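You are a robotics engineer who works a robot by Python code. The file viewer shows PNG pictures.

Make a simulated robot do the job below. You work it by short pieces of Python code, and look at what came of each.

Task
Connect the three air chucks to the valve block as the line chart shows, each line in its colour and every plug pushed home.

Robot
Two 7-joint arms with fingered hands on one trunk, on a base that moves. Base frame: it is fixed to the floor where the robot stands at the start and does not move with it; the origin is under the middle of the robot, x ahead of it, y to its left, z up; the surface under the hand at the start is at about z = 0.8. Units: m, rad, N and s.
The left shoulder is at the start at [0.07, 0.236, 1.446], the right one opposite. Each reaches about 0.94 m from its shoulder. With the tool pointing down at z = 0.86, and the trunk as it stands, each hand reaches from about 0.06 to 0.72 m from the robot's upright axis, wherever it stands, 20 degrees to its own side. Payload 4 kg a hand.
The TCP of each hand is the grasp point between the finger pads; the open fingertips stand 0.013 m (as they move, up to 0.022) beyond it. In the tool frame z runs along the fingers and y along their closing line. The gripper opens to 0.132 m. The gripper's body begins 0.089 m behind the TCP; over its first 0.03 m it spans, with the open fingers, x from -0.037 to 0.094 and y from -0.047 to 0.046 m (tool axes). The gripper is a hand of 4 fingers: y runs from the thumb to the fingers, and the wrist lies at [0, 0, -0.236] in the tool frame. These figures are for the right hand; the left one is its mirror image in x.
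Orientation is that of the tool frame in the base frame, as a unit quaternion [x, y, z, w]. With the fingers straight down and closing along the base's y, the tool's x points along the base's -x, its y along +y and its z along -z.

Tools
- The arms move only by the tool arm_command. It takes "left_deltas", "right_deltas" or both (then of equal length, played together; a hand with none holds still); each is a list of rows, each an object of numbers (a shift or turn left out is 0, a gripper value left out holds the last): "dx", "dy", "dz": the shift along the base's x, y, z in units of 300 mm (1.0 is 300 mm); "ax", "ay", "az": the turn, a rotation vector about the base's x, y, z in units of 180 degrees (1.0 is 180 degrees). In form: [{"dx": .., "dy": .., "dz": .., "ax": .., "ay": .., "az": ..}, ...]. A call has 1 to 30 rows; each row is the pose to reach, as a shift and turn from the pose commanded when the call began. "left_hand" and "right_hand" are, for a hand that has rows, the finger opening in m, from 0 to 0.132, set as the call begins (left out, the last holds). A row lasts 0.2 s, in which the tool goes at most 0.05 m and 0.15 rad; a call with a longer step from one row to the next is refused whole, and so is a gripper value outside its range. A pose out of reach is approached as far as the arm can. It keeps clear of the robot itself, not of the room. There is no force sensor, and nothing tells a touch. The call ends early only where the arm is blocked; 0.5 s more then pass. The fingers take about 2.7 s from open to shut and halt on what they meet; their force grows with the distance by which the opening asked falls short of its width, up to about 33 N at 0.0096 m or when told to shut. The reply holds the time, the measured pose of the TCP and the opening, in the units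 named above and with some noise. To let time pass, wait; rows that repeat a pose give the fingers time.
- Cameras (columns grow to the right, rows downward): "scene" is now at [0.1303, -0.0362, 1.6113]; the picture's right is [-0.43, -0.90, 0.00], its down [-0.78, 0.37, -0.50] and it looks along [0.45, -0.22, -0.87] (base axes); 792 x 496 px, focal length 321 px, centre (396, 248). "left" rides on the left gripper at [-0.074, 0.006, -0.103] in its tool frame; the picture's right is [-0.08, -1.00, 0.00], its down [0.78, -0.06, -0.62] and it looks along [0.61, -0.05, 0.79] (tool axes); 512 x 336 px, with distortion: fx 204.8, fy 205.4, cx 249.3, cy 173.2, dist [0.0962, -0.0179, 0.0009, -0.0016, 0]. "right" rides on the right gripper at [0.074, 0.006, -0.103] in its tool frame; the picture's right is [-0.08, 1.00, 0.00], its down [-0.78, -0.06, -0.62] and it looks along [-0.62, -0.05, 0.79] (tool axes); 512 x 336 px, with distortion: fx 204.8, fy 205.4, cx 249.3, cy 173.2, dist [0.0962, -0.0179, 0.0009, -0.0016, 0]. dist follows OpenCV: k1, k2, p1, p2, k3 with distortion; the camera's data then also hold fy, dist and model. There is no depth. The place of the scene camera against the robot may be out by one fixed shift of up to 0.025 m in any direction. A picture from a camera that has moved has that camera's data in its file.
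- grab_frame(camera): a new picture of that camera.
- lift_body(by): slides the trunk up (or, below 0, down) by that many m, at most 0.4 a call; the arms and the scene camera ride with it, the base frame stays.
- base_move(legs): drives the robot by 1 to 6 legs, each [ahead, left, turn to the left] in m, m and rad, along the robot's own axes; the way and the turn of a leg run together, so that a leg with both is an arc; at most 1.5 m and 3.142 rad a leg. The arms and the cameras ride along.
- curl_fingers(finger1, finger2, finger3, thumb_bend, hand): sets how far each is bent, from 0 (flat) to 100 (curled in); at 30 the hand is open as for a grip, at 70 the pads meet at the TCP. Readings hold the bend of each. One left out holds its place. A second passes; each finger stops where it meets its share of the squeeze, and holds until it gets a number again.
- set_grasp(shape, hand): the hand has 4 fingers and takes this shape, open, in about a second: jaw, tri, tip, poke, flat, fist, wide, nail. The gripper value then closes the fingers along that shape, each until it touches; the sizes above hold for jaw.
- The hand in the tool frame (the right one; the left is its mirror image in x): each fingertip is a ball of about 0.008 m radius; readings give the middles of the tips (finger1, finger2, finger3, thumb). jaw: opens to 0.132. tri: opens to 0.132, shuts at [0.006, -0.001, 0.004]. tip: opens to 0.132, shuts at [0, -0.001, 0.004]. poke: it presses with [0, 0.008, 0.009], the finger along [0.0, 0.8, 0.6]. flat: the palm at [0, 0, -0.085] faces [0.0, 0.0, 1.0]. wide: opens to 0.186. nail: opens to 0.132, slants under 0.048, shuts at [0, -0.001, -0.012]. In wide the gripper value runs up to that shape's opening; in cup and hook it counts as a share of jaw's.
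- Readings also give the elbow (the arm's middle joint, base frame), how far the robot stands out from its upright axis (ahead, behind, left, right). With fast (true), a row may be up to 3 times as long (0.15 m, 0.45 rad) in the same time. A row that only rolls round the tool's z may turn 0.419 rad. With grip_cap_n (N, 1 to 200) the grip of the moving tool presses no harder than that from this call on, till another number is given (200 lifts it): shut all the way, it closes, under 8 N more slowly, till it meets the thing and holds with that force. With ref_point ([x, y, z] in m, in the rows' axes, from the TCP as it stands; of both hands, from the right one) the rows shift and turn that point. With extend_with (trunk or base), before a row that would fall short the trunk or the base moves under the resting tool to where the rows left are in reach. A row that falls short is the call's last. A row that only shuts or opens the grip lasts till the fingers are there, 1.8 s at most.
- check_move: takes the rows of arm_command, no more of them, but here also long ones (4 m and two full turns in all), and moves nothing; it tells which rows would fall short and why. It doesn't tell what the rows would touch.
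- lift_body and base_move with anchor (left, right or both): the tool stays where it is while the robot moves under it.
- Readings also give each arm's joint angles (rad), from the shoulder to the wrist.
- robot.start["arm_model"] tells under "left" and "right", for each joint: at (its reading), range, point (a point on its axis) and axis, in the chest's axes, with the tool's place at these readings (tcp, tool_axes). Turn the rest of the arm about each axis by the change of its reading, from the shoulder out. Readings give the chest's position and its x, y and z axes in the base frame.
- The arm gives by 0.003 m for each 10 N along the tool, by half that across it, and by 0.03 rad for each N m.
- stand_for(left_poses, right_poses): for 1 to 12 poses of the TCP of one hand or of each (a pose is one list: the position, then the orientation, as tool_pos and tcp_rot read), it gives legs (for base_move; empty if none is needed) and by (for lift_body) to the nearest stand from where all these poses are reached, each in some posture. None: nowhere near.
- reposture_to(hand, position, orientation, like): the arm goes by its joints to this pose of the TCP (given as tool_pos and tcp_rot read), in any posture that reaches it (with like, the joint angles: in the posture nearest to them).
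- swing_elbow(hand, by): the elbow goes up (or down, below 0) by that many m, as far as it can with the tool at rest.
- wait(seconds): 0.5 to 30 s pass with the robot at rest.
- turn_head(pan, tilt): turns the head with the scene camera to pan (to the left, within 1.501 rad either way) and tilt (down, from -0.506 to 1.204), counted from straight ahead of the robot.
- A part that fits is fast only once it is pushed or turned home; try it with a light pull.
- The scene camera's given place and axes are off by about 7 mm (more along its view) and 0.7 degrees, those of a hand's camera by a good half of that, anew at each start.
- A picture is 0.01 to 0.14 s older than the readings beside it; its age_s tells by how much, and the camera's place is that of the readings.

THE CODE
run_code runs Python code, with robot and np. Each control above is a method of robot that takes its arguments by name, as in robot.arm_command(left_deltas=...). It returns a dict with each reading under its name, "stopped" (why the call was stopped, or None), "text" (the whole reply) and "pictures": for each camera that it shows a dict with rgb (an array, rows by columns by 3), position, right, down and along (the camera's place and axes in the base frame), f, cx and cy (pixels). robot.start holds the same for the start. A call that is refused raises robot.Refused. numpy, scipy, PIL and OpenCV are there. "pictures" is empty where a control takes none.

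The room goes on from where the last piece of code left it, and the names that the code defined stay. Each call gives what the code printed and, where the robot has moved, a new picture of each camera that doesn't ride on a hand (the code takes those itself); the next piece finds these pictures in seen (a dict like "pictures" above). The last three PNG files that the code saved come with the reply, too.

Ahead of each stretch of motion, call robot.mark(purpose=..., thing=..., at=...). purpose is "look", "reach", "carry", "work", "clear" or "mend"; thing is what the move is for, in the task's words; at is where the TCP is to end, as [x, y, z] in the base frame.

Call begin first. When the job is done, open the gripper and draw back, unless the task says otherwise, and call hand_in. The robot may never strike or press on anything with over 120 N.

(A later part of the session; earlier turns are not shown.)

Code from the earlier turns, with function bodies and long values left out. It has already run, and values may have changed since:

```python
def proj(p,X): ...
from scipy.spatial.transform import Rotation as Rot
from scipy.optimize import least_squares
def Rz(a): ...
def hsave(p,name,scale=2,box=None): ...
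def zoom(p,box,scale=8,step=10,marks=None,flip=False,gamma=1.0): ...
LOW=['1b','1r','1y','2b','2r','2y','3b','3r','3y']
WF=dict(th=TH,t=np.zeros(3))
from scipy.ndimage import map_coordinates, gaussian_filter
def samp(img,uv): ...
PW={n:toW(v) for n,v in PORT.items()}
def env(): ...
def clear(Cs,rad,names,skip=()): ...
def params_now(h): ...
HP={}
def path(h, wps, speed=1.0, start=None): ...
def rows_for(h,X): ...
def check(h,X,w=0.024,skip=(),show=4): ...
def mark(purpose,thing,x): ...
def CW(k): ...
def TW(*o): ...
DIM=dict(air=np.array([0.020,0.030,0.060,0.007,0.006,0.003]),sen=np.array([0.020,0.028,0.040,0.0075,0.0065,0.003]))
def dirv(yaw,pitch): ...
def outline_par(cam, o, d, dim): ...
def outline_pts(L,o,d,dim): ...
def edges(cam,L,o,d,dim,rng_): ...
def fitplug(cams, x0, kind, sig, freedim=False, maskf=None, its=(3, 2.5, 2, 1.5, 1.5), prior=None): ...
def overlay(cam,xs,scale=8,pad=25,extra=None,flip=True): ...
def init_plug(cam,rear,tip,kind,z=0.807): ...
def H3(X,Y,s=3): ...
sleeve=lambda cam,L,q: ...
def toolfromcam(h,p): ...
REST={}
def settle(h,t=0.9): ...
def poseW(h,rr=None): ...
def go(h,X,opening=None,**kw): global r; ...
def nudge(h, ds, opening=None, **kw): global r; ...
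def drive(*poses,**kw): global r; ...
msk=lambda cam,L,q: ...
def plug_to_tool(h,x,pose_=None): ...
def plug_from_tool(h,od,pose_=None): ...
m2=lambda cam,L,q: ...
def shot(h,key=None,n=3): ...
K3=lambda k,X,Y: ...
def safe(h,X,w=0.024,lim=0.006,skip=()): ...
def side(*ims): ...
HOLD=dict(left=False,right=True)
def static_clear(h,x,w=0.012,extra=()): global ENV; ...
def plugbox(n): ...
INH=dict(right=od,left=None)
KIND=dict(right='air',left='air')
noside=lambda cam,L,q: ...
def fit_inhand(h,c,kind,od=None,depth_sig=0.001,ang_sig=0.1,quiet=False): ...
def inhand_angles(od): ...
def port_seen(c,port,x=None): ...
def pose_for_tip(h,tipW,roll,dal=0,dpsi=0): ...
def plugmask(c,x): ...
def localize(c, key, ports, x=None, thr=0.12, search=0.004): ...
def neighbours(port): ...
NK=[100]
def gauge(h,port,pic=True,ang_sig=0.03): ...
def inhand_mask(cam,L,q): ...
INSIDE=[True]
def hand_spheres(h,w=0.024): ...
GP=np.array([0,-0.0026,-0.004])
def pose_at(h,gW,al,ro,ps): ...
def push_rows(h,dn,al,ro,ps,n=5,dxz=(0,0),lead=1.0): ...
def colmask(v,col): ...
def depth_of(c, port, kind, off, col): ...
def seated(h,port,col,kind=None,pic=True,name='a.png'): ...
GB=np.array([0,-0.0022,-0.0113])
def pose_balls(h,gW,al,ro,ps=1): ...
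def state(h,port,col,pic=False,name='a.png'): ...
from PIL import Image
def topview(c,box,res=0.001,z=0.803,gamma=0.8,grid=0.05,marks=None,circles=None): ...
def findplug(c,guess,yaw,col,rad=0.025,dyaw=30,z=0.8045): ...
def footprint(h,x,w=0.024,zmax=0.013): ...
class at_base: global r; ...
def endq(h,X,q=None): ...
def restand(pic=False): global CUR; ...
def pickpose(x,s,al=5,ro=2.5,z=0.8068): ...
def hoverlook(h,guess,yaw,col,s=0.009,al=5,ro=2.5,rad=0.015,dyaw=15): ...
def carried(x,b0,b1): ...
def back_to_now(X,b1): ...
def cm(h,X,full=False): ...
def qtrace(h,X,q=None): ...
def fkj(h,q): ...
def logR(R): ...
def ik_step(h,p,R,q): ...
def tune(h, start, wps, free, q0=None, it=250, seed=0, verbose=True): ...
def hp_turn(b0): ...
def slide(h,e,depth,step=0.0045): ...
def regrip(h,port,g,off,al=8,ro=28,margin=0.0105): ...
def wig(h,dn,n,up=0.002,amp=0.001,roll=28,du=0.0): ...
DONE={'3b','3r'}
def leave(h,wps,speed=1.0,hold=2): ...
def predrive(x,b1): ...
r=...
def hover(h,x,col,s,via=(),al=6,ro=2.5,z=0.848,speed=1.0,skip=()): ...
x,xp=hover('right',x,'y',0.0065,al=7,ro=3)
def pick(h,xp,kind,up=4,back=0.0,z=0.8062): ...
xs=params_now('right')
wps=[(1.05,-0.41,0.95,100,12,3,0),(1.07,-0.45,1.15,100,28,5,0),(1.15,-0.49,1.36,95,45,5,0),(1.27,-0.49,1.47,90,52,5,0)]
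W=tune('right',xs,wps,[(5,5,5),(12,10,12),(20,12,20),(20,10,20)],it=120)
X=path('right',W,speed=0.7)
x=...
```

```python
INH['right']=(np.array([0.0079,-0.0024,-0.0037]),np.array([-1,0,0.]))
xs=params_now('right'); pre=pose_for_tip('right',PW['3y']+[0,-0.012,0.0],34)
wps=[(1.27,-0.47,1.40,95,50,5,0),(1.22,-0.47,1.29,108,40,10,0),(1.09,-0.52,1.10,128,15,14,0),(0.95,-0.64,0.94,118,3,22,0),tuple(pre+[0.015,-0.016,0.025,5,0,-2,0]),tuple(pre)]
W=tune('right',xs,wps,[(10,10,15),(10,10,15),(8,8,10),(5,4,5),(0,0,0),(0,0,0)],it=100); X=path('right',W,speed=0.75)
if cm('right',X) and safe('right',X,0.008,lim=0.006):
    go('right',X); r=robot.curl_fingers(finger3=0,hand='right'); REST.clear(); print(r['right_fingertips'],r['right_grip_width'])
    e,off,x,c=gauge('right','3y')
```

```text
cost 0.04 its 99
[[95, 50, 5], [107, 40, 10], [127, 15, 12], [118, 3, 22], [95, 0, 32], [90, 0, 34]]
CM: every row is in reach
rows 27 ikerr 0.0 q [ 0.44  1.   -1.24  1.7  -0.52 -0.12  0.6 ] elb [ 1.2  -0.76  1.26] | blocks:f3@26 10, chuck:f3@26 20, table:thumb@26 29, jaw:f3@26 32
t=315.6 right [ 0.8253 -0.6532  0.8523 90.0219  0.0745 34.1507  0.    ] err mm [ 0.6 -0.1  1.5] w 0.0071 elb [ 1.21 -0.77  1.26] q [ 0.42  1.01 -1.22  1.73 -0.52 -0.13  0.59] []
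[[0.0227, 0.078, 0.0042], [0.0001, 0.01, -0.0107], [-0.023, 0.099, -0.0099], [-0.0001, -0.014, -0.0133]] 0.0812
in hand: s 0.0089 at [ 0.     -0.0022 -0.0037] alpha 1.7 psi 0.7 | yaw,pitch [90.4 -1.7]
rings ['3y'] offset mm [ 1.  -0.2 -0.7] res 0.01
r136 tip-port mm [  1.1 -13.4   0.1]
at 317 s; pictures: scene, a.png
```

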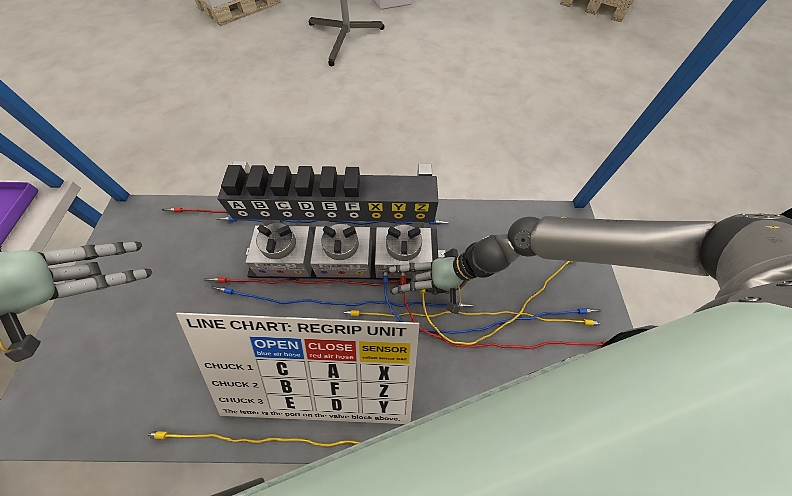

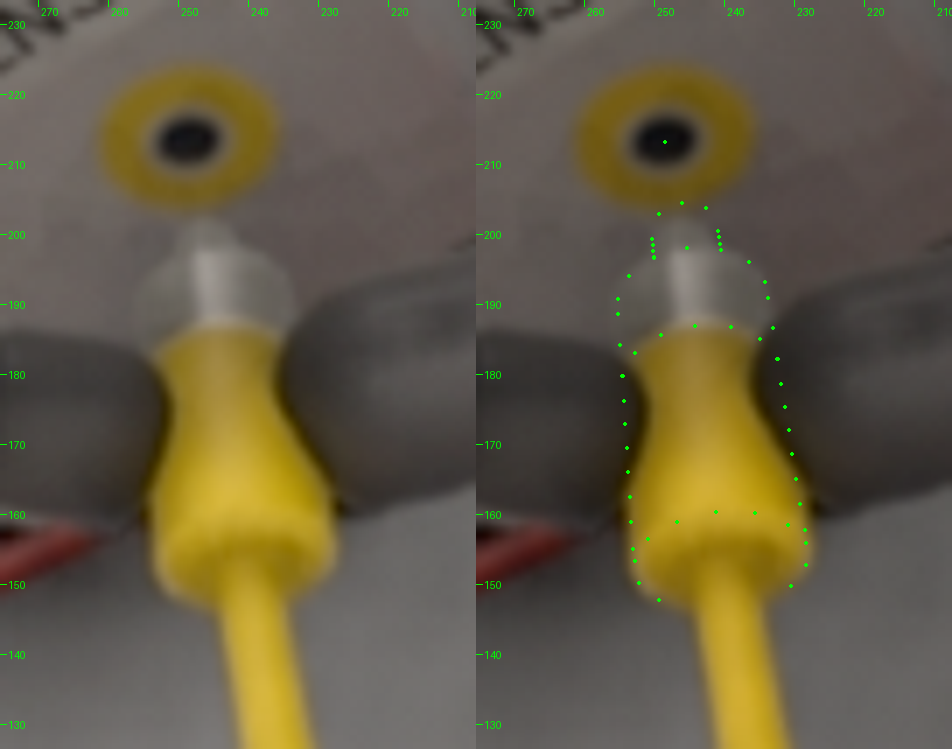

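```python
def inhand_mask(cam,L,q):
    w=np.where(L[:,0]==0,np.where(L[:,3]==1,0.7,0.5),np.where(L[:,3]==1,0.8,0.4))
    if INSIDE[0]: w=w*np.where(L[:,0]==2,0,1)
    elif CURK[0]=='sen': w=w*np.where((L[:,0]==2)&((L[:,3]==1)|(L[:,1]>0.7)),0,1)
    return w
CURK=['sen']; F3OUT={'left':False,'right':True}
_hs4=hand_spheres
def hand_spheres(h,w=0.024):
    A,names=_hs4(h,w)
    if F3OUT[h]:
        s_=1 if h=='right' else -1; xx=-0.023*s_; pts=np.array([(xx,0.099,-0.010,.008),(xx,0.083,-0.026,.010),(xx,0.059,-0.052,.012),(xx,0.033,-0.085,.012)]); A=A.copy()
        A[36:48]=[a*(1-t)+b*t for a,b in zip(pts,pts[1:]) for t in np.linspace(0,1,4)]
    return A,names
INH['right']=(np.array([0.0079,-0.0024,-0.0037]),np.array([-1,0,0.]))
e,off,x,c=gauge('right','3y',ang_sig=0.015,pic=False)
INSIDE[0]=True
for dn in(0.012,0.018,0.023,0.026):
    a=params_now('right'); a[1]+=dn; print(dn,static_clear('right',a,0.008))
INSIDE[0]=False
mark('work','yellow sensor lead',PW['3y']+[0,-0.022,0])
d=np.array([-e[0],-0.002-e[1],-e[2]]); nudge('right',[d*0.5,d*0.9,d]); e,off,x,c=gauge('right','3y',ang_sig=0.015)
```

```text
in hand: s 0.0089 at [ 0.     -0.0023 -0.0033] alpha 0.4 psi 1.5 | yaw,pitch [89.  -1.1]
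rings ['3y'] offset mm [ 1.  -0.2 -0.7] res 0.01
r137 tip-port mm [  1.7 -13.4   0.1]
0.012 blocks:f3 5, chuck:f3 8, jaw:f3 18, chuck:f3 21, table:thumb 31
0.018 chuck:f3 2, blocks:f3 3, jaw:f3 12, chuck:f3 15, plate:thumb 27
0.023 chuck:f3 -2, blocks:f3 2, jaw:f3 8, chuck:f3 10, plate:thumb 25
0.026 chuck:f3 -5, blocks:f3 2, jaw:f3 5, chuck:f3 7, plate:thumb 23
t=317.5 right [ 0.8234 -0.6417  0.8525 89.9157  0.0726 34.182   0.    ] asked [-1.7 11.4 -0.1] moved [-1.9 11.7  0.1] w 0.0812 None []
in hand: s 0.0093 at [ 0.     -0.0022 -0.004 ] alpha -0.1 psi -0.2 | yaw,pitch [90.   0.2]
no rings
r138 tip-port mm [-1.4 -2.   2.2]
at 317 s; pictures: scene, a.png
```

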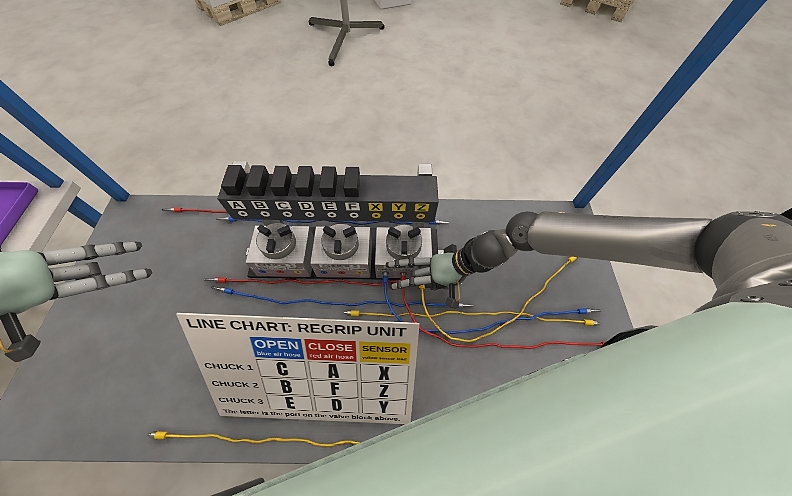

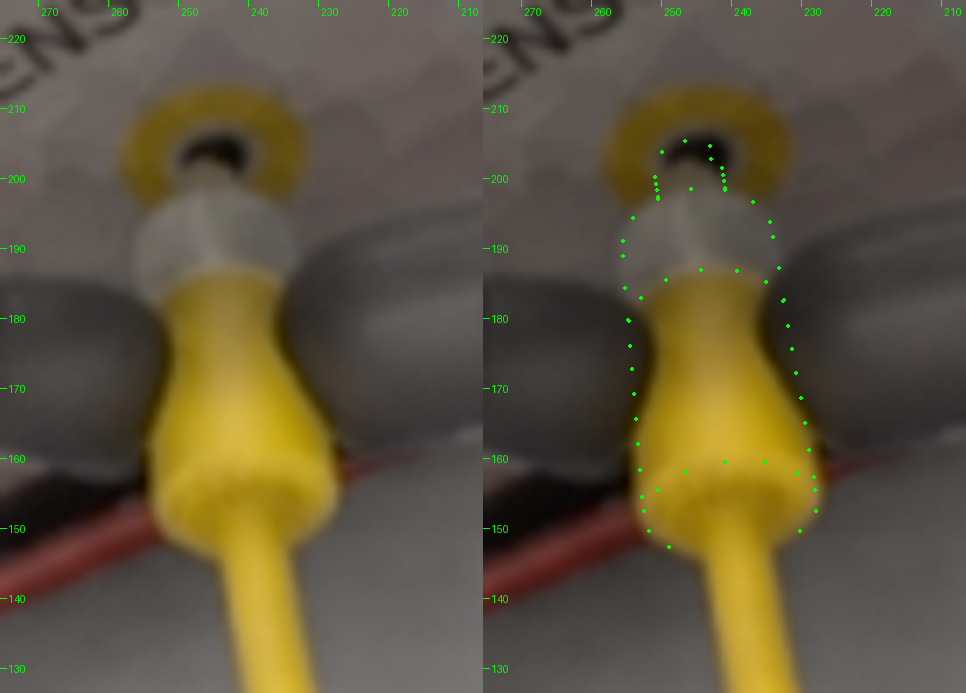

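```python
def ringedge(c,port,col,off0=np.zeros(3),R=None,half=100):
    img=gaussian_filter(c['rgb'].astype(float),(0.5,0.5,0)); C=PW[port]-off0; v=c['position']-C; a0=np.arctan2(v[2],v[0]); an=a0+np.radians(np.linspace(-half,half,25)); D_=np.stack([np.cos(an),0*an,np.sin(an)],1); R_=R or 0.009
    for it in range(3):
        rs=np.arange(R_-0.003,R_+0.0035,0.0001); v=samp(img,proj(c,(C+D_[:,None]*rs[None,:,None]).reshape(-1,3))).reshape(len(an),len(rs),3)
        p=colmask(v,col) if col in 'bry' else v.mean(2)/100; k=7; st=p[:,:-2*k]-p[:,2*k:]; j=st.argmax(1); re=rs[j+k]; w=np.clip(st.max(1),0,None); w=w/w.max()
        s=least_squares(lambda y:(D_[:,0]*y[0]+D_[:,2]*y[1]+(y[2] if R is None else R*1000)-re*1000)*w,[0,0,R_*1000],loss='soft_l1',f_scale=0.2); C=C+[s.x[0]/1000,0,s.x[1]/1000]
        if R is None: R_=s.x[2]/1000
    return PW[port]-C,R_,float(np.abs(s.fun).mean())
print(ringedge(CW('r137'),'3y','y',np.array([0.001,0,-0.0007]),half=170))
print(ringedge(CW('r128'),'3y','y',half=170),ringedge(CW('r127'),'3r','r',half=150),ringedge(CW('r127'),'3y','y',half=170))
o_,R_,q_=ringedge(CW('r137'),'3y','y',np.array([0.001,0,-0.0007]),half=170)
for hf in(90,110):
    o2=ringedge(c,'3y','y',o_,R=R_,half=hf); print(o2,np.round((e+o2[0])*1000,1))
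```

```text
(array([ 0.001 ,  0.    , -0.0009]), np.float64(0.00903404735436252), 0.07702361170062907)
(array([ 0.0009,  0.    , -0.001 ]), np.float64(0.009146765461643929), 0.05753414164833748) (array([-0.0014,  0.    , -0.0002]), np.float64(0.008793304231933875), 0.10392558893442137) (array([-0.0014,  0.    , -0.0001]), np.float64(0.00911354414954846), 0.08022552366833713)
(array([ 0.0012,  0.    , -0.0006]), np.float64(0.00903404735436252), 0.07578037648840474) [-0.2 -2.   1.6]
(array([ 0.0011,  0.    , -0.0005]), np.float64(0.00903404735436252), 0.1050338644673447) [-0.3 -2.   1.7]
at 317 s; pictures: none, as the robot has not moved
```

```python
RR={'y':0.00908,'r':0.0088,'b':0.0089}
def seated2(h,port,col,pic=True,name='a.png',off0=None):
    kind='sen' if col=='y' else 'air'; NK[0]+=1; key=h[0]+str(NK[0]); c=shot(h,key)
    off,_,q0=ringedge(c,port,col if(port in LOW or col=='y') else 'w',OFF[h] if off0 is None else off0,R=RR[col],half=85); OFF[h]=off
    g,q=depth_of(c,port,kind,off,col); x=np.r_[PW[port]-off+[0,-g-DIM[kind][1],0],np.pi/2,0,DIM[kind]]; p,R=poseW(h)
    print(key,port,'off',np.round(off*1000,1),round(q0,2),'gap mm',round(g*1000,1),'q',round(q,2),'| G',np.round((p+R@GP+off-PW[port])*1000,1),'balls',np.round((p+R@GB+off-PW[port])*1000,1))
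    if pic:
        L=outline_par(c,x[:3],dirv(*x[3:5]),x[5:]); M=np.vstack([proj(c,outline_pts(L[L[:,0]<2],x[:3],dirv(*x[3:5]),x[5:])[0]),proj(c,[PW[port]-off])])
        lo=np.floor(M.min(0)-18).astype(int); hi=np.ceil(M.max(0)+18).astype(int); bx=(lo[0],lo[1],hi[0],hi[1])
        side(zoom(c,bx,6,flip=True,gamma=0.6),zoom(c,bx,6,flip=True,gamma=0.6,marks=M)).save(name)
    return g,off,c
OFF={'right':np.array([0.0011,0,-0.0006]),'left':np.zeros(3)}
nudge('right',[[0.0004,0.001,-0.0011],[0.0004,0.0035,-0.0011],[0.0004,0.006,-0.0011],[0.0004,0.009,-0.0011]]); INSIDE[0]=True
g,off,c=seated2('right','3y','y'); x,od=fit_inhand('right',c,'sen',od=INH['right'],ang_sig=0.03)
```

```text
t=318.6 right [ 0.8238 -0.6339  0.8498 89.9759 -0.036  34.1618  0.    ] asked [ 0.4  9.  -1.1] moved [ 0.4  7.8 -2.7] w 0.0811 None []
r139 3y off [ 0.7  0.  -0. ] 0.08 gap mm 5.8 q 0.57 | G [  0.  -23.9  -0.9] balls [  3.8 -23.9   5.4]
in hand: s 0.0097 at [ 0.     -0.0023 -0.0035] alpha 1.1 psi -0.3 | yaw,pitch [90.9 -0.8]
at 319 s; pictures: scene, a.png
```

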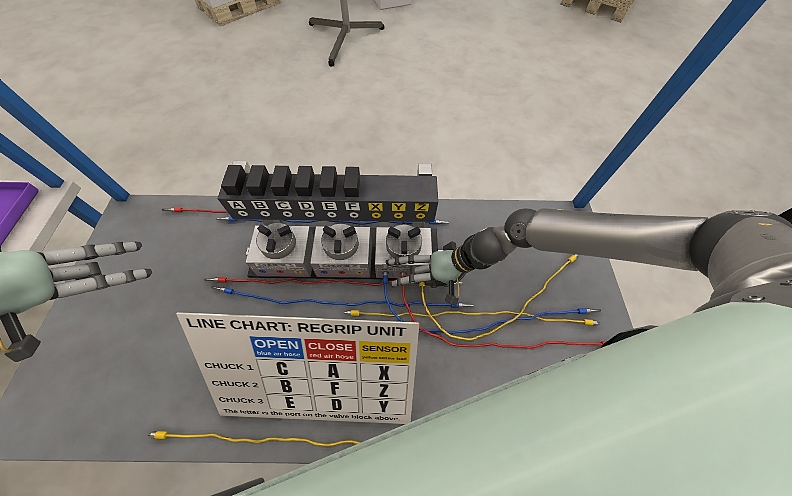

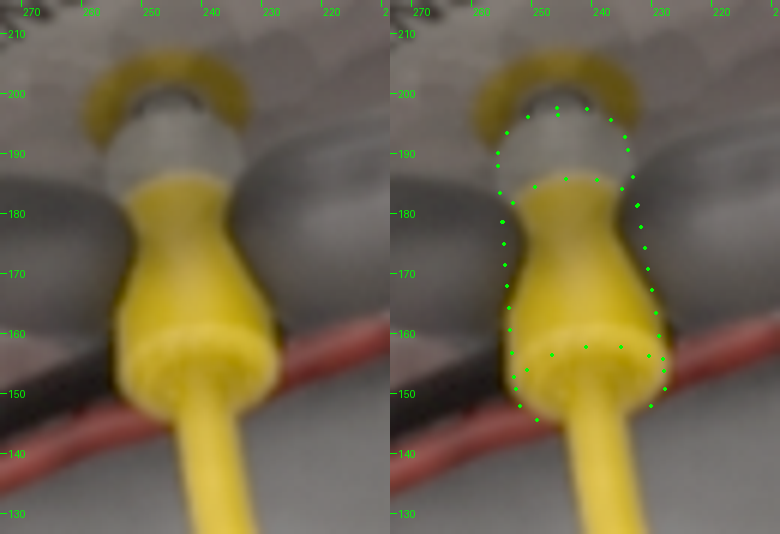

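```python
def nudge_rot(h,ds,rv,**kw):
    # shifts of the grip point GP with a turn rv (W axes, rad) about it, growing evenly
    global r
    p0,R0=poseW(h); Rw=Rz(WF['th']); rows=[]; g=R0@GP
    for i,d in enumerate(ds):
        v=np.array(rv)*(i+1)/len(ds); t=np.array(d)+g-Rot.from_rotvec(v).apply(g); rows.append(dict(zip(['dx','dy','dz','ax','ay','az'],map(float,np.r_[Rw@t/0.3,Rw@v/np.pi]))))
    r=robot.arm_command(**{h+'_deltas':rows},**kw); REST.clear(); settle(h); p1,R1=poseW(h)
    print(f"t={r['time_s']}",np.round(params_now(h),4),'asked',np.round(np.array(ds[-1])*1000,1),'moved',np.round((p1+R1@GP-p0-g)*1000,1),r['stopped'])
p_,R_=poseW('right'); rv=-R_[:,1]*np.radians(3)
print(Rot.from_rotvec(rv).apply(R_[:,2])-R_[:,2])
nudge_rot('right',wig('right',0.0065,6,up=0.0008,amp=0.0007,roll=34),rv)
g,off,c=seated2('right','3y','y'); x,od=fit_inhand('right',c,'sen',od=od,ang_sig=0.06); print(r['right_fingertips'])
```

```text
[0.0008 0.0523 0.0011]
t=320.1 [ 0.8238 -0.6322  0.8499 89.8565  2.6587 34.2517  0.    ] asked [0.  6.5 0.8] moved [0.1 2.  0.1] None
r140 3y off [1.  0.  0.9] 0.1 gap mm 4.0 q 0.52 | G [  0.3 -21.9   0.2] balls [  4.1 -22.2   6.5]
in hand: s 0.0109 at [ 0.     -0.0023 -0.0036] alpha 2.7 psi 0.1 | yaw,pitch [89.8 -0. ]
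[[0.0227, 0.078, 0.0042], [0.0001, 0.01, -0.0107], [-0.0235, 0.1014, -0.0116], [-0.0001, -0.014, -0.0133]]
at 320 s; pictures: scene, a.png
```

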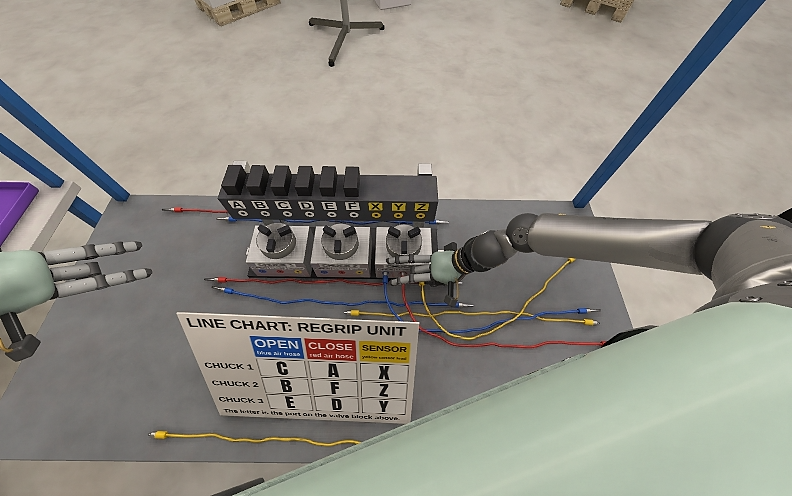

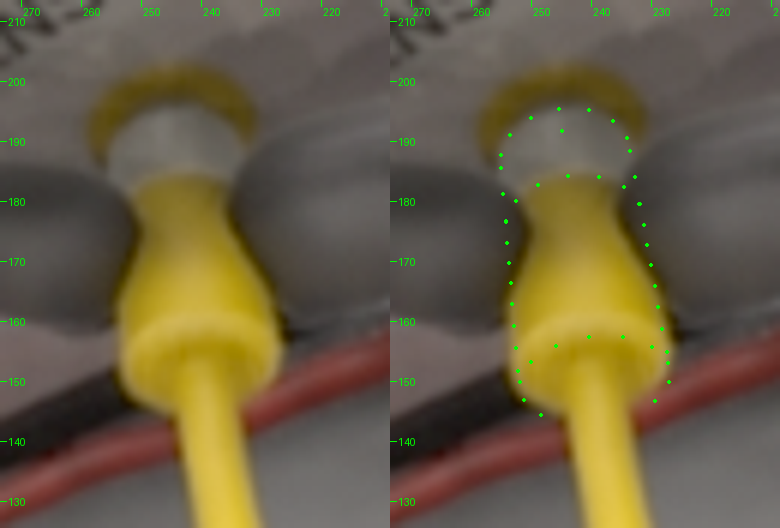

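```python
nudge('right',wig('right',0.0035,5,up=0.0003,amp=0.001,roll=34))
g,off,c=seated2('right','3y','y'); x,od=fit_inhand('right',c,'sen',od=od,ang_sig=0.06); print(r['right_fingertips'])
```

```text
t=321.6 right [ 0.8244 -0.6291  0.85   90.0141  2.7636 34.2363  0.    ] asked [0.  3.5 0.3] moved [0.5 3.1 0.1] w 0.0813 None []
r141 3y off [-0.1  0.  -0.3] 0.1 gap mm 3.4 q 0.54 | G [ -0.2 -18.8  -0.9] balls [  3.5 -19.1   5.4]
in hand: s 0.0129 at [ 0.     -0.0025 -0.0039] alpha 1.0 psi -0.7 | yaw,pitch [89.5  1.9]
[[0.0227, 0.078, 0.0042], [0.0001, 0.01, -0.0107], [-0.0235, 0.1014, -0.0116], [-0.0008, -0.0148, -0.013]]
at 322 s; pictures: scene, a.png
```

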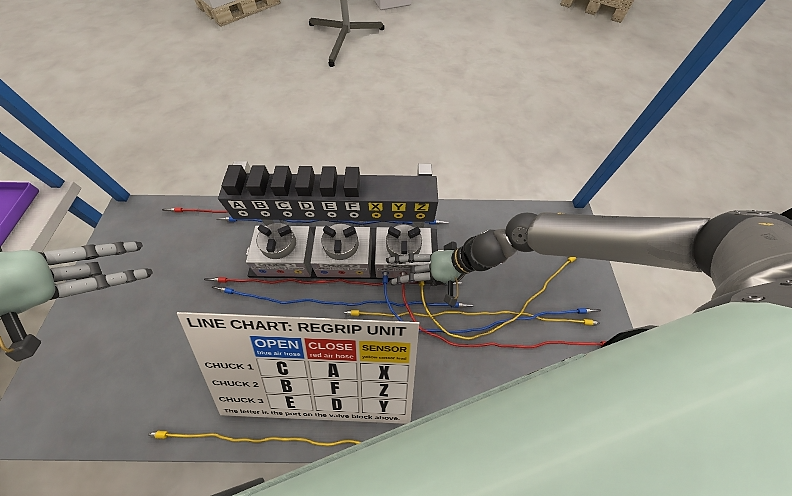

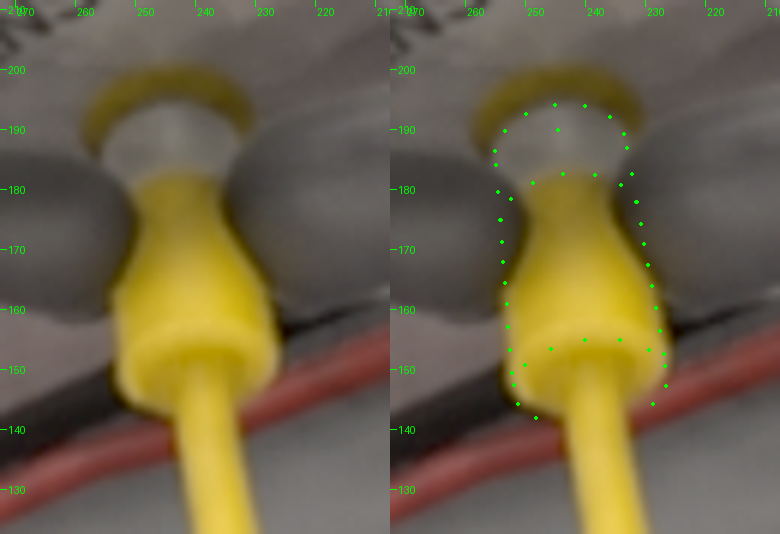

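```python
def regrip(h,port,g,off,lag=0.0,al=8,ro=28,margin=0.0105,close=0.005,up=0.001):
    # lag: how far the commanded pose stands beyond the measured one (taken off first)
    if lag>0.002: nudge(h,[[0,-lag*0.6,0],[0,-lag,0]])
    a=params_now(h); b=pose_balls(h,PW[port]-off+[0,-(g+0.029+margin),up],al,ro)
    m=a+(b-a)*0.6; m[1]=a[1]+(b[1]-a[1])*0.75; m[2]=a[2]+(b[2]-a[2])*0.35; m[0]=a[0]+(b[0]-a[0])*0.35
    X=np.array([a,a,a+(m-a)*0.45,m,m+(b-m)*0.8,b]); HOLD[h]=False; F3OUT[h]=False
    go(h,X,opening=0.018,grip_cap_n=200)
    nudge(h,[[0,0,0]]*2,opening=close)
regrip('right','3y',g,off,lag=0.0058,ro=30); g,off,c=seated2('right','3y','y'); print(r['right_fingertips'])
```

```text
t=322.2 right [ 0.824  -0.6308  0.8511 90.0864  2.9504 34.2287  0.    ] asked [ 0.  -5.8  0. ] moved [-0.4 -1.7  1.1] w 0.0813 None []
t=324.6 right [ 0.8216 -0.6511  0.8457 89.5536  7.6109 30.1081  1.    ] err mm [0.8 1.8 0.2] w 0.018 elb [ 1.2  -0.77  1.25] q [ 0.39  1.   -1.25  1.8  -0.39 -0.34  0.57] []
t=326.1 right [ 0.8218 -0.6516  0.8458 89.549   7.5991 30.1404  1.    ] asked [0 0 0] moved [ 0.2 -0.5  0.1] w 0.0051 None []
r142 3y off [-0.3  0.   0.5] 0.07 gap mm 5.2 q 0.4 | G [ -2.5 -40.6  -4.4] balls [  0.8 -41.6   2.1]
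[[0.023, 0.0982, -0.0085], [-0.0003, 0.0136, -0.0103], [-0.0238, 0.1019, -0.0117], [0.0, -0.0116, -0.0124]]
at 326 s; pictures: scene, a.png
```

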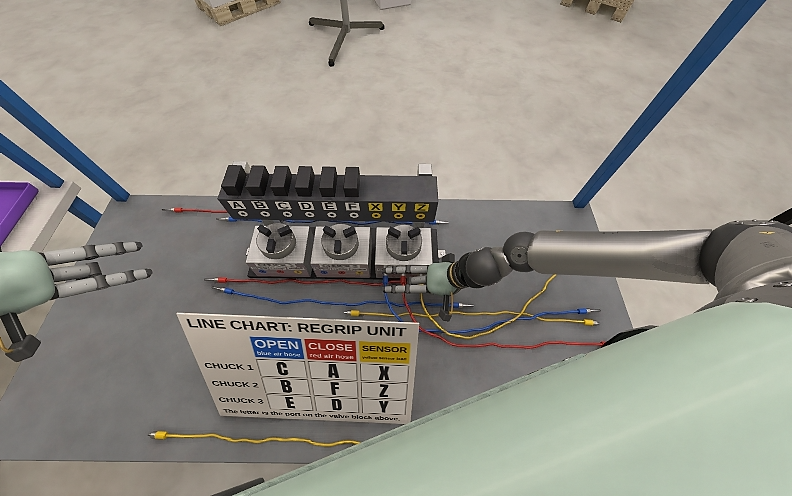

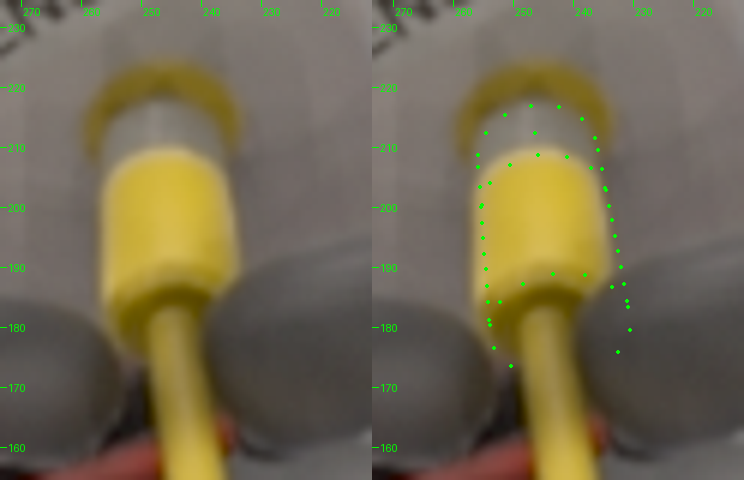

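```python
nudge('right',[[0,0,0]]*2,opening=0.0015); print(r['right_fingertips'])
nudge('right',wig('right',0.0135,7,up=0.0003,du=-0.0004,roll=30)); g,off,c=seated2('right','3y','y'); print(r['right_fingertips'])
```

```text
t=327.3 right [ 0.8217 -0.6515  0.8457 89.5355  7.6189 30.1395  1.    ] asked [0 0 0] moved [-0.1  0.  -0.1] w 0.0001 None []
[[0.023, 0.0982, -0.0085], [0.0008, 0.0055, -0.0107], [-0.0234, 0.0979, -0.0073], [-0.0004, -0.0106, -0.0127]]
t=329.2 right [ 0.8201 -0.6455  0.8456 89.7315  7.5568 29.9994  1.    ] asked [-0.4 13.5  0.3] moved [-1.6  6.  -0.2] w 0.0001 None []
r143 3y off [ 0.2  0.  -1.2] 0.11 gap mm 0.8 q 0.38 | G [ -3.7 -34.5  -6.3] balls [ -0.4 -35.5   0.2]
[[0.0227, 0.0776, 0.0042], [0.0002, 0.0038, -0.0115], [-0.0235, 0.0855, 0.0004], [-0.0005, -0.0095, -0.0132]]
at 329 s; pictures: scene, a.png
```

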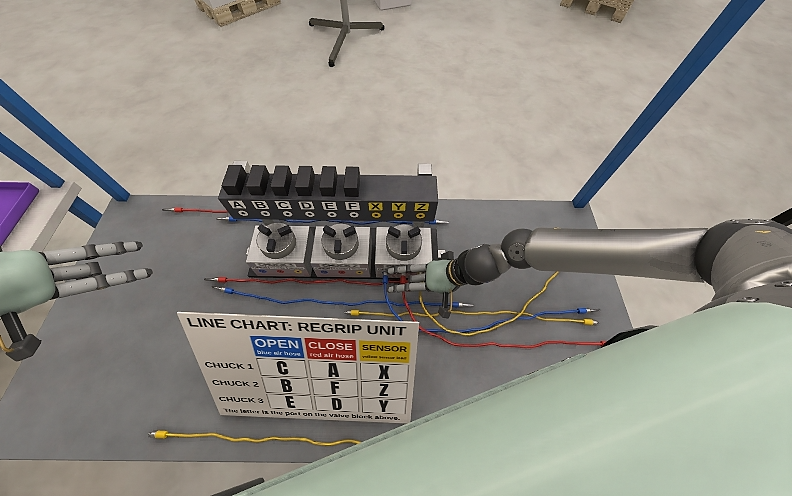

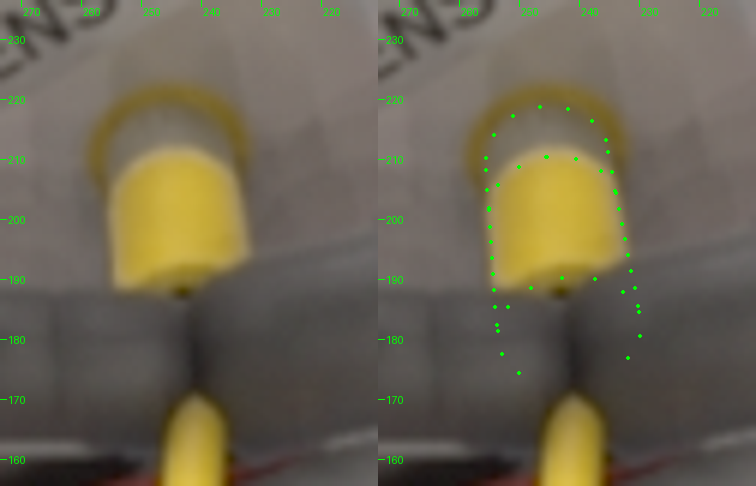

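```python
def finish(h,port,col,lag,extra=0.002,pull=0.003):
    nudge(h,[[0,extra*0.6,0],[0,extra,0],[0,extra,0]]) if extra else None
    t=lag+extra+pull; nudge(h,[[0,-t*0.4,-0.0005],[0,-t*0.8,-0.001],[0,-t,-0.001]],opening=0.0,grip_cap_n=5); return seated2(h,port,col)
g,off,c=finish('right','3y','y',0.0075)
cs=shot('scene',n=1); topview(cs,(0.7,1.4,-0.9,-0.33),0.001).save('b.png')
```

```text
t=329.9 right [ 0.8203 -0.6453  0.8453 89.7577  7.4992 29.9789  1.    ] asked [0. 2. 0.] moved [ 0.2  0.2 -0.3] w 0.0001 None []
t=331.1 right [ 0.8214 -0.6468  0.8457 89.7604  8.0211 30.1205  1.    ] asked [  0.  -12.5  -1. ] moved [ 1.2 -1.5  0.5] w 0.0001 None []
r144 3y off [-1.1  0.  -0.5] 0.09 gap mm 1.2 q 0.39 | G [ -3.7 -35.7  -5.4] balls [ -0.4 -36.8   1. ]
at 331 s; pictures: scene, a.png, b.png
```

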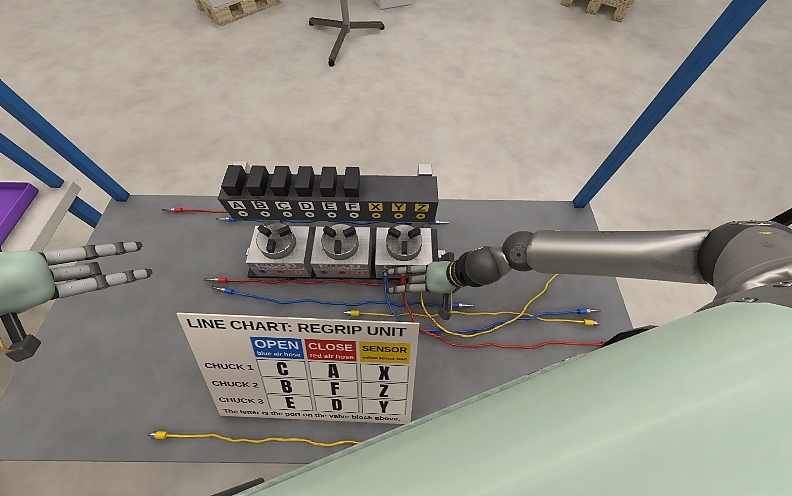

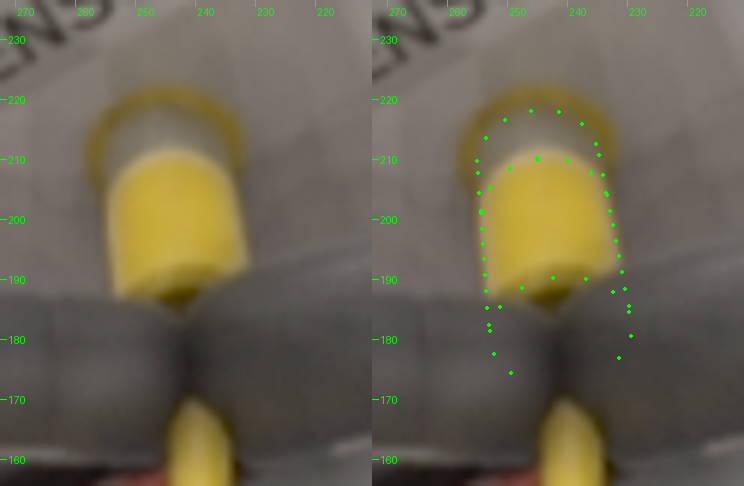

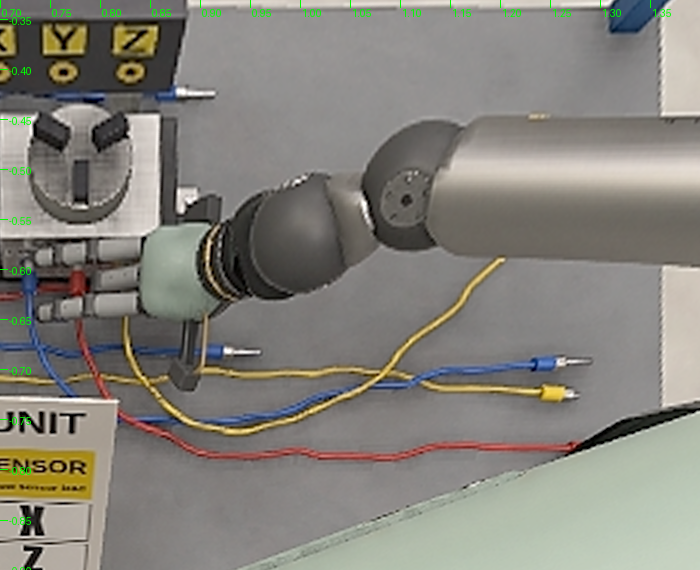

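```python
DONE.add('3y'); INSIDE[0]=False; HOLD['right']=False; INH['right']=None
X=leave('right',[(0.95,-0.66,0.95,85,7,18,0),(1.22,-0.565,0.90,52,5,3,0)])
mark('reach','yellow sensor lead',np.array([1.25,-0.535,0.81]))
if cm('right',X) and safe('right',X,lim=0.001):
    go('right',X,opening=0.024)
    c=shot('right'); x=findplug(c,np.array([1.24,-0.54]),50,'y',0.04); topview(c,(1.1,1.4,-0.7,-0.4),0.0006,marks=[x[:2]]).save('a.png')
```

```text
CM: every row is in reach
rows 14 ikerr 0.0001 q [ 0.45  1.45 -1.16  1.52 -0.77 -0.12  1.02] elb [ 1.28 -0.8   1.39] | blocks:f3@0 6, chuck:f3@0 19, table:thumb@0 22, plate:thumb@0 30
t=335.2 right [ 1.218  -0.5658  0.8988 52.1068  4.8753  3.1026  0.    ] err mm [-2.  -0.8 -1.2] w 0.0243 elb [ 1.28 -0.8   1.39] q [ 0.39  1.46 -1.11  1.54 -0.76 -0.12  1.02] []
plug [ 1.2435 -0.549   0.8043] yaw 38.2 | coarse [ 1.245  -0.5485] 40 score 11.8 sd [0.34 0.33]
at 335 s; pictures: scene, a.png
```

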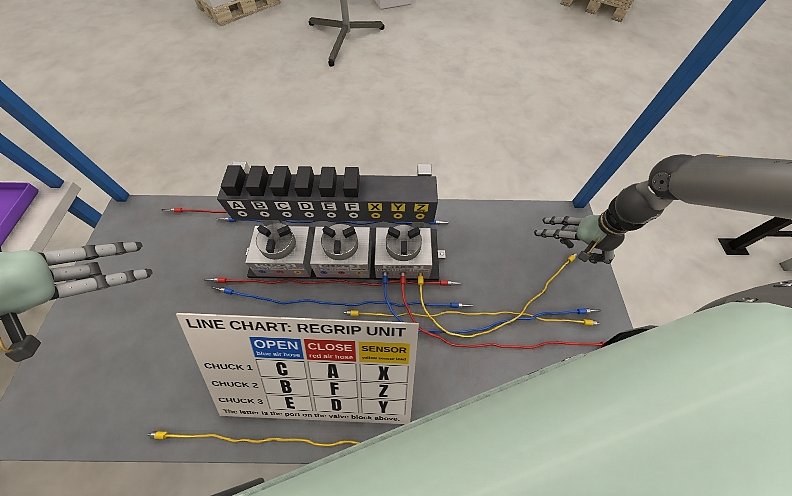

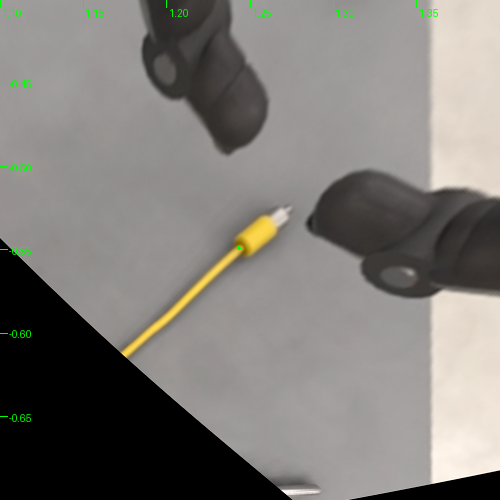

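```python
def pick(h,xp,kind,up=4,back=0.0,z=0.8062,via=()):
    xp=xp.copy(); xp[2]=z; a=params_now(h); xp[3]=(xp[3]-a[3]+180)%360-180+a[3]; hv=xp.copy(); hv[2]=z+0.028
    X=path(h,list(via)+([hv] if a[2]>z+0.05 else [])+[xp],speed=0.6)
    if not(cm(h,X) and safe(h,X,skip=('table','chartbase'),lim=0.003)): return False
    go(h,X); nudge(h,[[0,0,0]]*3,opening=0.0,grip_cap_n=5); w=r[h+'_grip_width']
    if w<0.004:
        c=shot(h,h[0]+'_in'); hsave(c,'a.png'); print('EMPTY?',r[h+'_fingertips']); return False
    d=-dirv(np.radians(xp[3]),0)*back
    nudge(h,[np.array([0,0,0.008*i])+d*i/up for i in range(1,up+1)],opening=0.0,grip_cap_n=5)
    KIND[h]=kind; CURK[0]=kind; INSIDE[0]=False; c=shot(h,h[0]+'_in'); x,od=fit_inhand(h,c,kind,depth_sig=0.0005); HOLD[h]=r[h+'_grip_width']>0.003
    s_=1 if h=='right' else -1; t=-od[0][0]/od[1][0]; INH[h]=(np.array([s_*t,-0.0025,-0.0036]),np.array([-s_,0,0.]))
    side(Image.fromarray(c['rgb']).rotate(180),overlay(c,[x],4,15)).save('a.png'); print(r[h+'_fingertips'],r[h+'_bend']); return HOLD[h]
ZIN={'right':-0.0037,'left':-0.0037}
pick('right',pickpose(x,0.007,4,2.5),'sen',back=0.012)
```

```text
CM: every row is in reach
rows 6 ikerr 0.0002 q [ 0.42  1.17 -1.13  1.05 -0.74 -0.05  1.02] elb [ 1.24 -0.77  1.3 ] | upR:f3@4 139, sign:forearm@0 263, plate:f1@0 265, blocks:f1@0 274
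t=336.9 right [ 1.2503 -0.5456  0.8088 38.087   4.1202  1.824   0.    ] err mm [ 1.2 -0.9  2.6] w 0.0247 elb [ 1.24 -0.77  1.31] q [ 0.45  1.18 -1.18  1.06 -0.73 -0.04  1.05] []
t=338.0 right [ 1.2497 -0.5448  0.8085 38.183   4.0868  1.7466  0.    ] asked [0 0 0] moved [-0.6  0.8 -0.2] w 0.0122 None []
t=339.3 right [ 1.2403 -0.5529  0.8384 38.0838  3.9867  1.8993  0.    ] asked [-9.4 -7.4 32. ] moved [-9.4 -8.1 29.8] w 0.0092 None []
in hand: s 0.0022 at [ 0.     -0.0031 -0.0038] alpha 3.3 psi -3.9 | yaw,pitch [42.   0.8]
[[0.0226, 0.0862, 0.0], [0.0, 0.0106, -0.0114], [-0.0227, 0.0895, -0.0024], [-0.0005, -0.0158, -0.0133]] [18.0, 73.0, 15.0, 56.0]
at 339 s; pictures: scene, a.png
```

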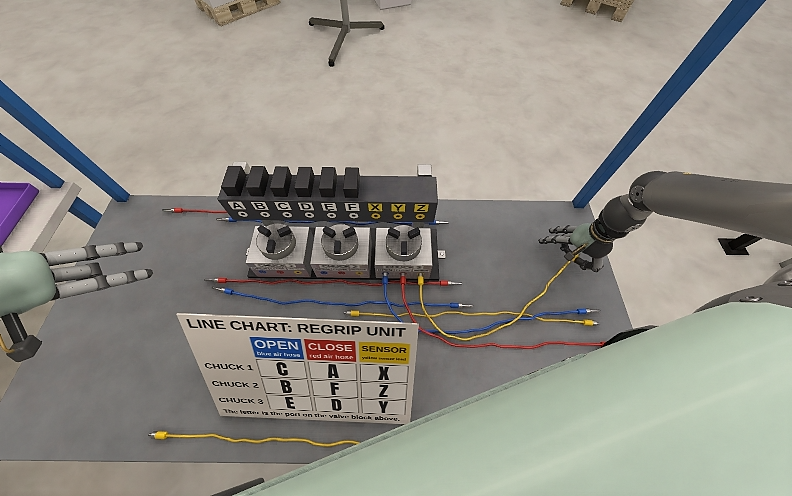

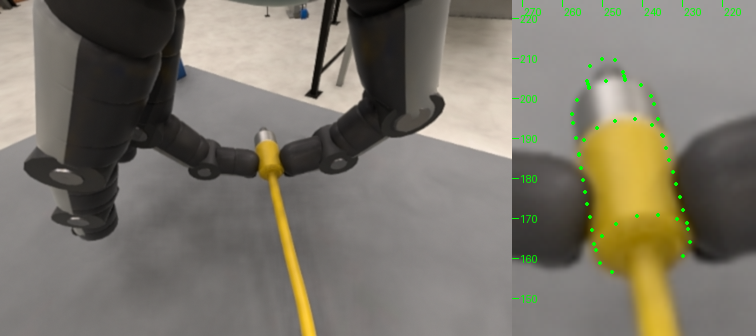

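```python
mark('mend','yellow sensor lead',np.array([1.245,-0.549,0.81]))
a=params_now('right'); dv=dirv(np.radians(a[3]),0)
nudge('right',[[0,0,-0.012],[0,0,-0.022],[0,0,-0.0275]])
nudge('right',[[0,0,0],[0,0,0],dv*0.0055+[0,0,-0.001],dv*0.0055+[0,0,-0.004]],opening=0.021); HOLD['right']=False
c=shot('right'); a=params_now('right'); x=findplug(c,a[:2]-dv[:2]*0.008,a[3],'y',0.008,15); print('s',(a[:3]-x[:3])@dv,'lat',np.cross(dv,x[:3]-a[:3])[2])
overlay(c,[x],5,25).save('a.png')
```

```text
t=340.5 right [ 1.2409 -0.5521  0.8143 38.2209  3.965   2.8325  0.    ] asked [  0.    0.  -27.5] moved [  0.6   0.8 -24.1] w 0.0092 None []
t=342.8 right [ 1.2422 -0.5486  0.813  38.5962  3.7305  3.559   0.    ] asked [ 4.3  3.4 -4. ] moved [ 1.3  3.5 -1.4] w 0.0195 None []
plug [ 1.238  -0.5553  0.8046] yaw 44.9 | coarse [ 1.2384 -0.554 ] 44 score 11.6 sd [0.32 0.23]
s 0.007404228159413855 lat -0.0027568960702825
at 343 s; pictures: scene, a.png
```

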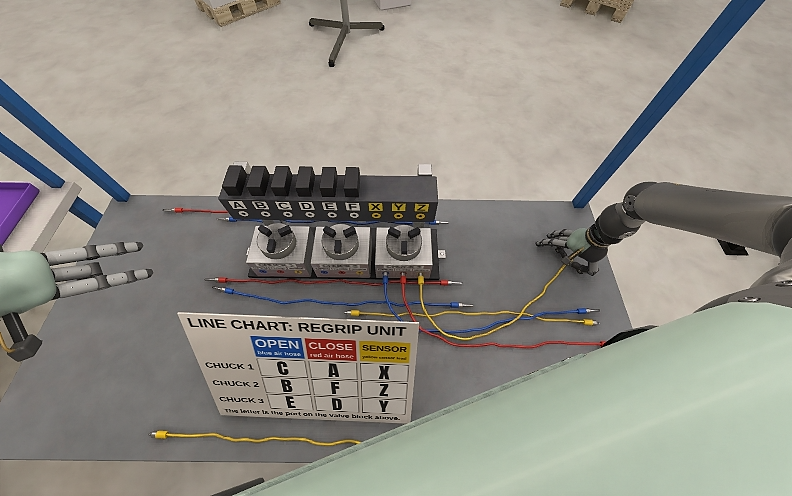

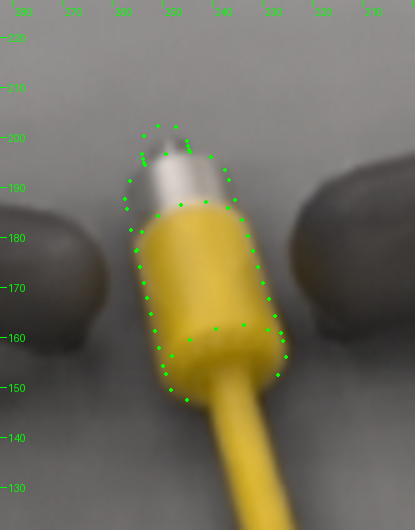

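```python
print(r['right_fingertips'],r['right_bend'])
nudge('right',[[0,0,0]]*2,opening=0.025); print(r['right_fingertips'],r['right_bend'])
```

```text
[[0.0224, 0.086, -0.0012], [0.0001, 0.0172, -0.0106], [-0.0229, 0.0829, 0.0011], [-0.0009, -0.0206, -0.0125]] [19.0, 70.0, 22.0, 52.0]
t=343.9 right [ 1.2449 -0.5493  0.8085 38.1533  4.0681  1.9596  0.    ] asked [0 0 0] moved [ 2.7 -0.7 -4.5] w 0.0251 None []
[[0.0222, 0.1035, -0.0133], [0.0006, 0.0207, -0.0105], [-0.0228, 0.1024, -0.0123], [0.0, -0.0224, -0.0128]] [0.0, 68.0, 0.0, 51.0]
at 344 s; pictures: scene
```

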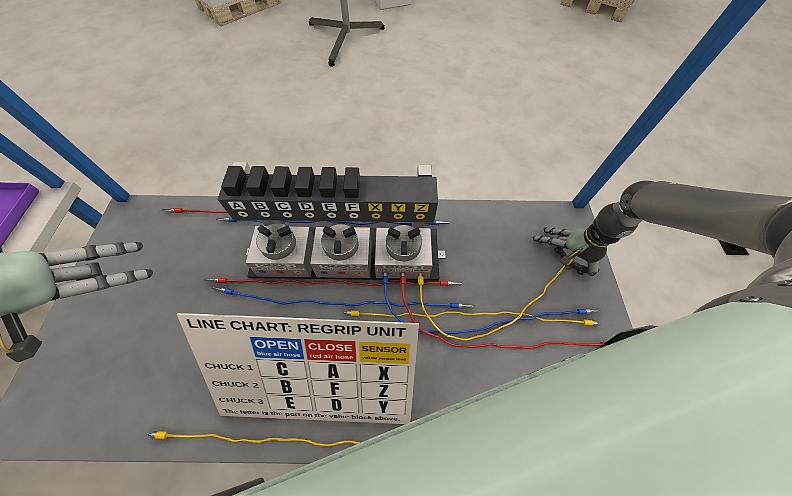

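```python
def grab(h,kind,up=4,back=0.0):
    nudge(h,[[0,0,0]]*3,opening=0.0,grip_cap_n=5); w=r[h+'_grip_width']
    if w<0.004:
        c=shot(h,h[0]+'_in'); hsave(c,'a.png'); print('EMPTY?',r[h+'_fingertips']); return False
    d=-dirv(np.radians(params_now(h)[3]),0)*back
    nudge(h,[np.array([0,0,0.008*i])+d*i/up for i in range(1,up+1)],opening=0.0,grip_cap_n=5)
    KIND[h]=kind; CURK[0]=kind; INSIDE[0]=False; c=shot(h,h[0]+'_in'); x,od=fit_inhand(h,c,kind,depth_sig=0.0005); HOLD[h]=r[h+'_grip_width']>0.003
    s_=1 if h=='right' else -1; t=-od[0][0]/od[1][0]; INH[h]=(np.array([s_*t,-0.0025,-0.0036]),np.array([-s_,0,0.]))
    side(Image.fromarray(c['rgb']).rotate(180),overlay(c,[x],4,15)).save('a.png'); print(r[h+'_fingertips'],r[h+'_bend']); return HOLD[h]
c=shot('right'); a=params_now('right'); x=findplug(c,a[:2]-dv[:2]*0.008,a[3],'y',0.008,15); s_now=(a[:3]-x[:3])@dv; print('s',s_now,'lat',np.cross(dv,x[:3]-a[:3])[2])
if 0.006<s_now<0.012: grab('right','sen',back=0.012)
```

```text
plug [ 1.2384 -0.5567  0.8045] yaw 43.8 | coarse [ 1.2396 -0.5547] 38 score 11.9 sd [0.33 0.24]
s 0.009675580043244498 lat -0.00187491873110602
t=345.8 right [ 1.2434 -0.5469  0.8091 38.1121  4.0442  2.5714  0.    ] asked [0 0 0] moved [-1.4  2.3  0.6] w 0.009 None []
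t=347.2 right [ 1.2348 -0.5556  0.839  38.1965  3.9027  2.1276  0.    ] asked [-9.4 -7.4 32. ] moved [-8.7 -8.7 29.8] w 0.0084 None []
in hand: s 0.0069 at [ 0.     -0.0028 -0.0037] alpha 3.0 psi -4.4 | yaw,pitch [42.6  1.1]
[[0.0238, 0.0829, 0.0006], [0.0002, 0.0117, -0.0111], [-0.0227, 0.082, 0.0028], [0.0003, -0.0157, -0.0125]] [22.0, 73.0, 22.0, 56.0]
at 347 s; pictures: scene, a.png
```

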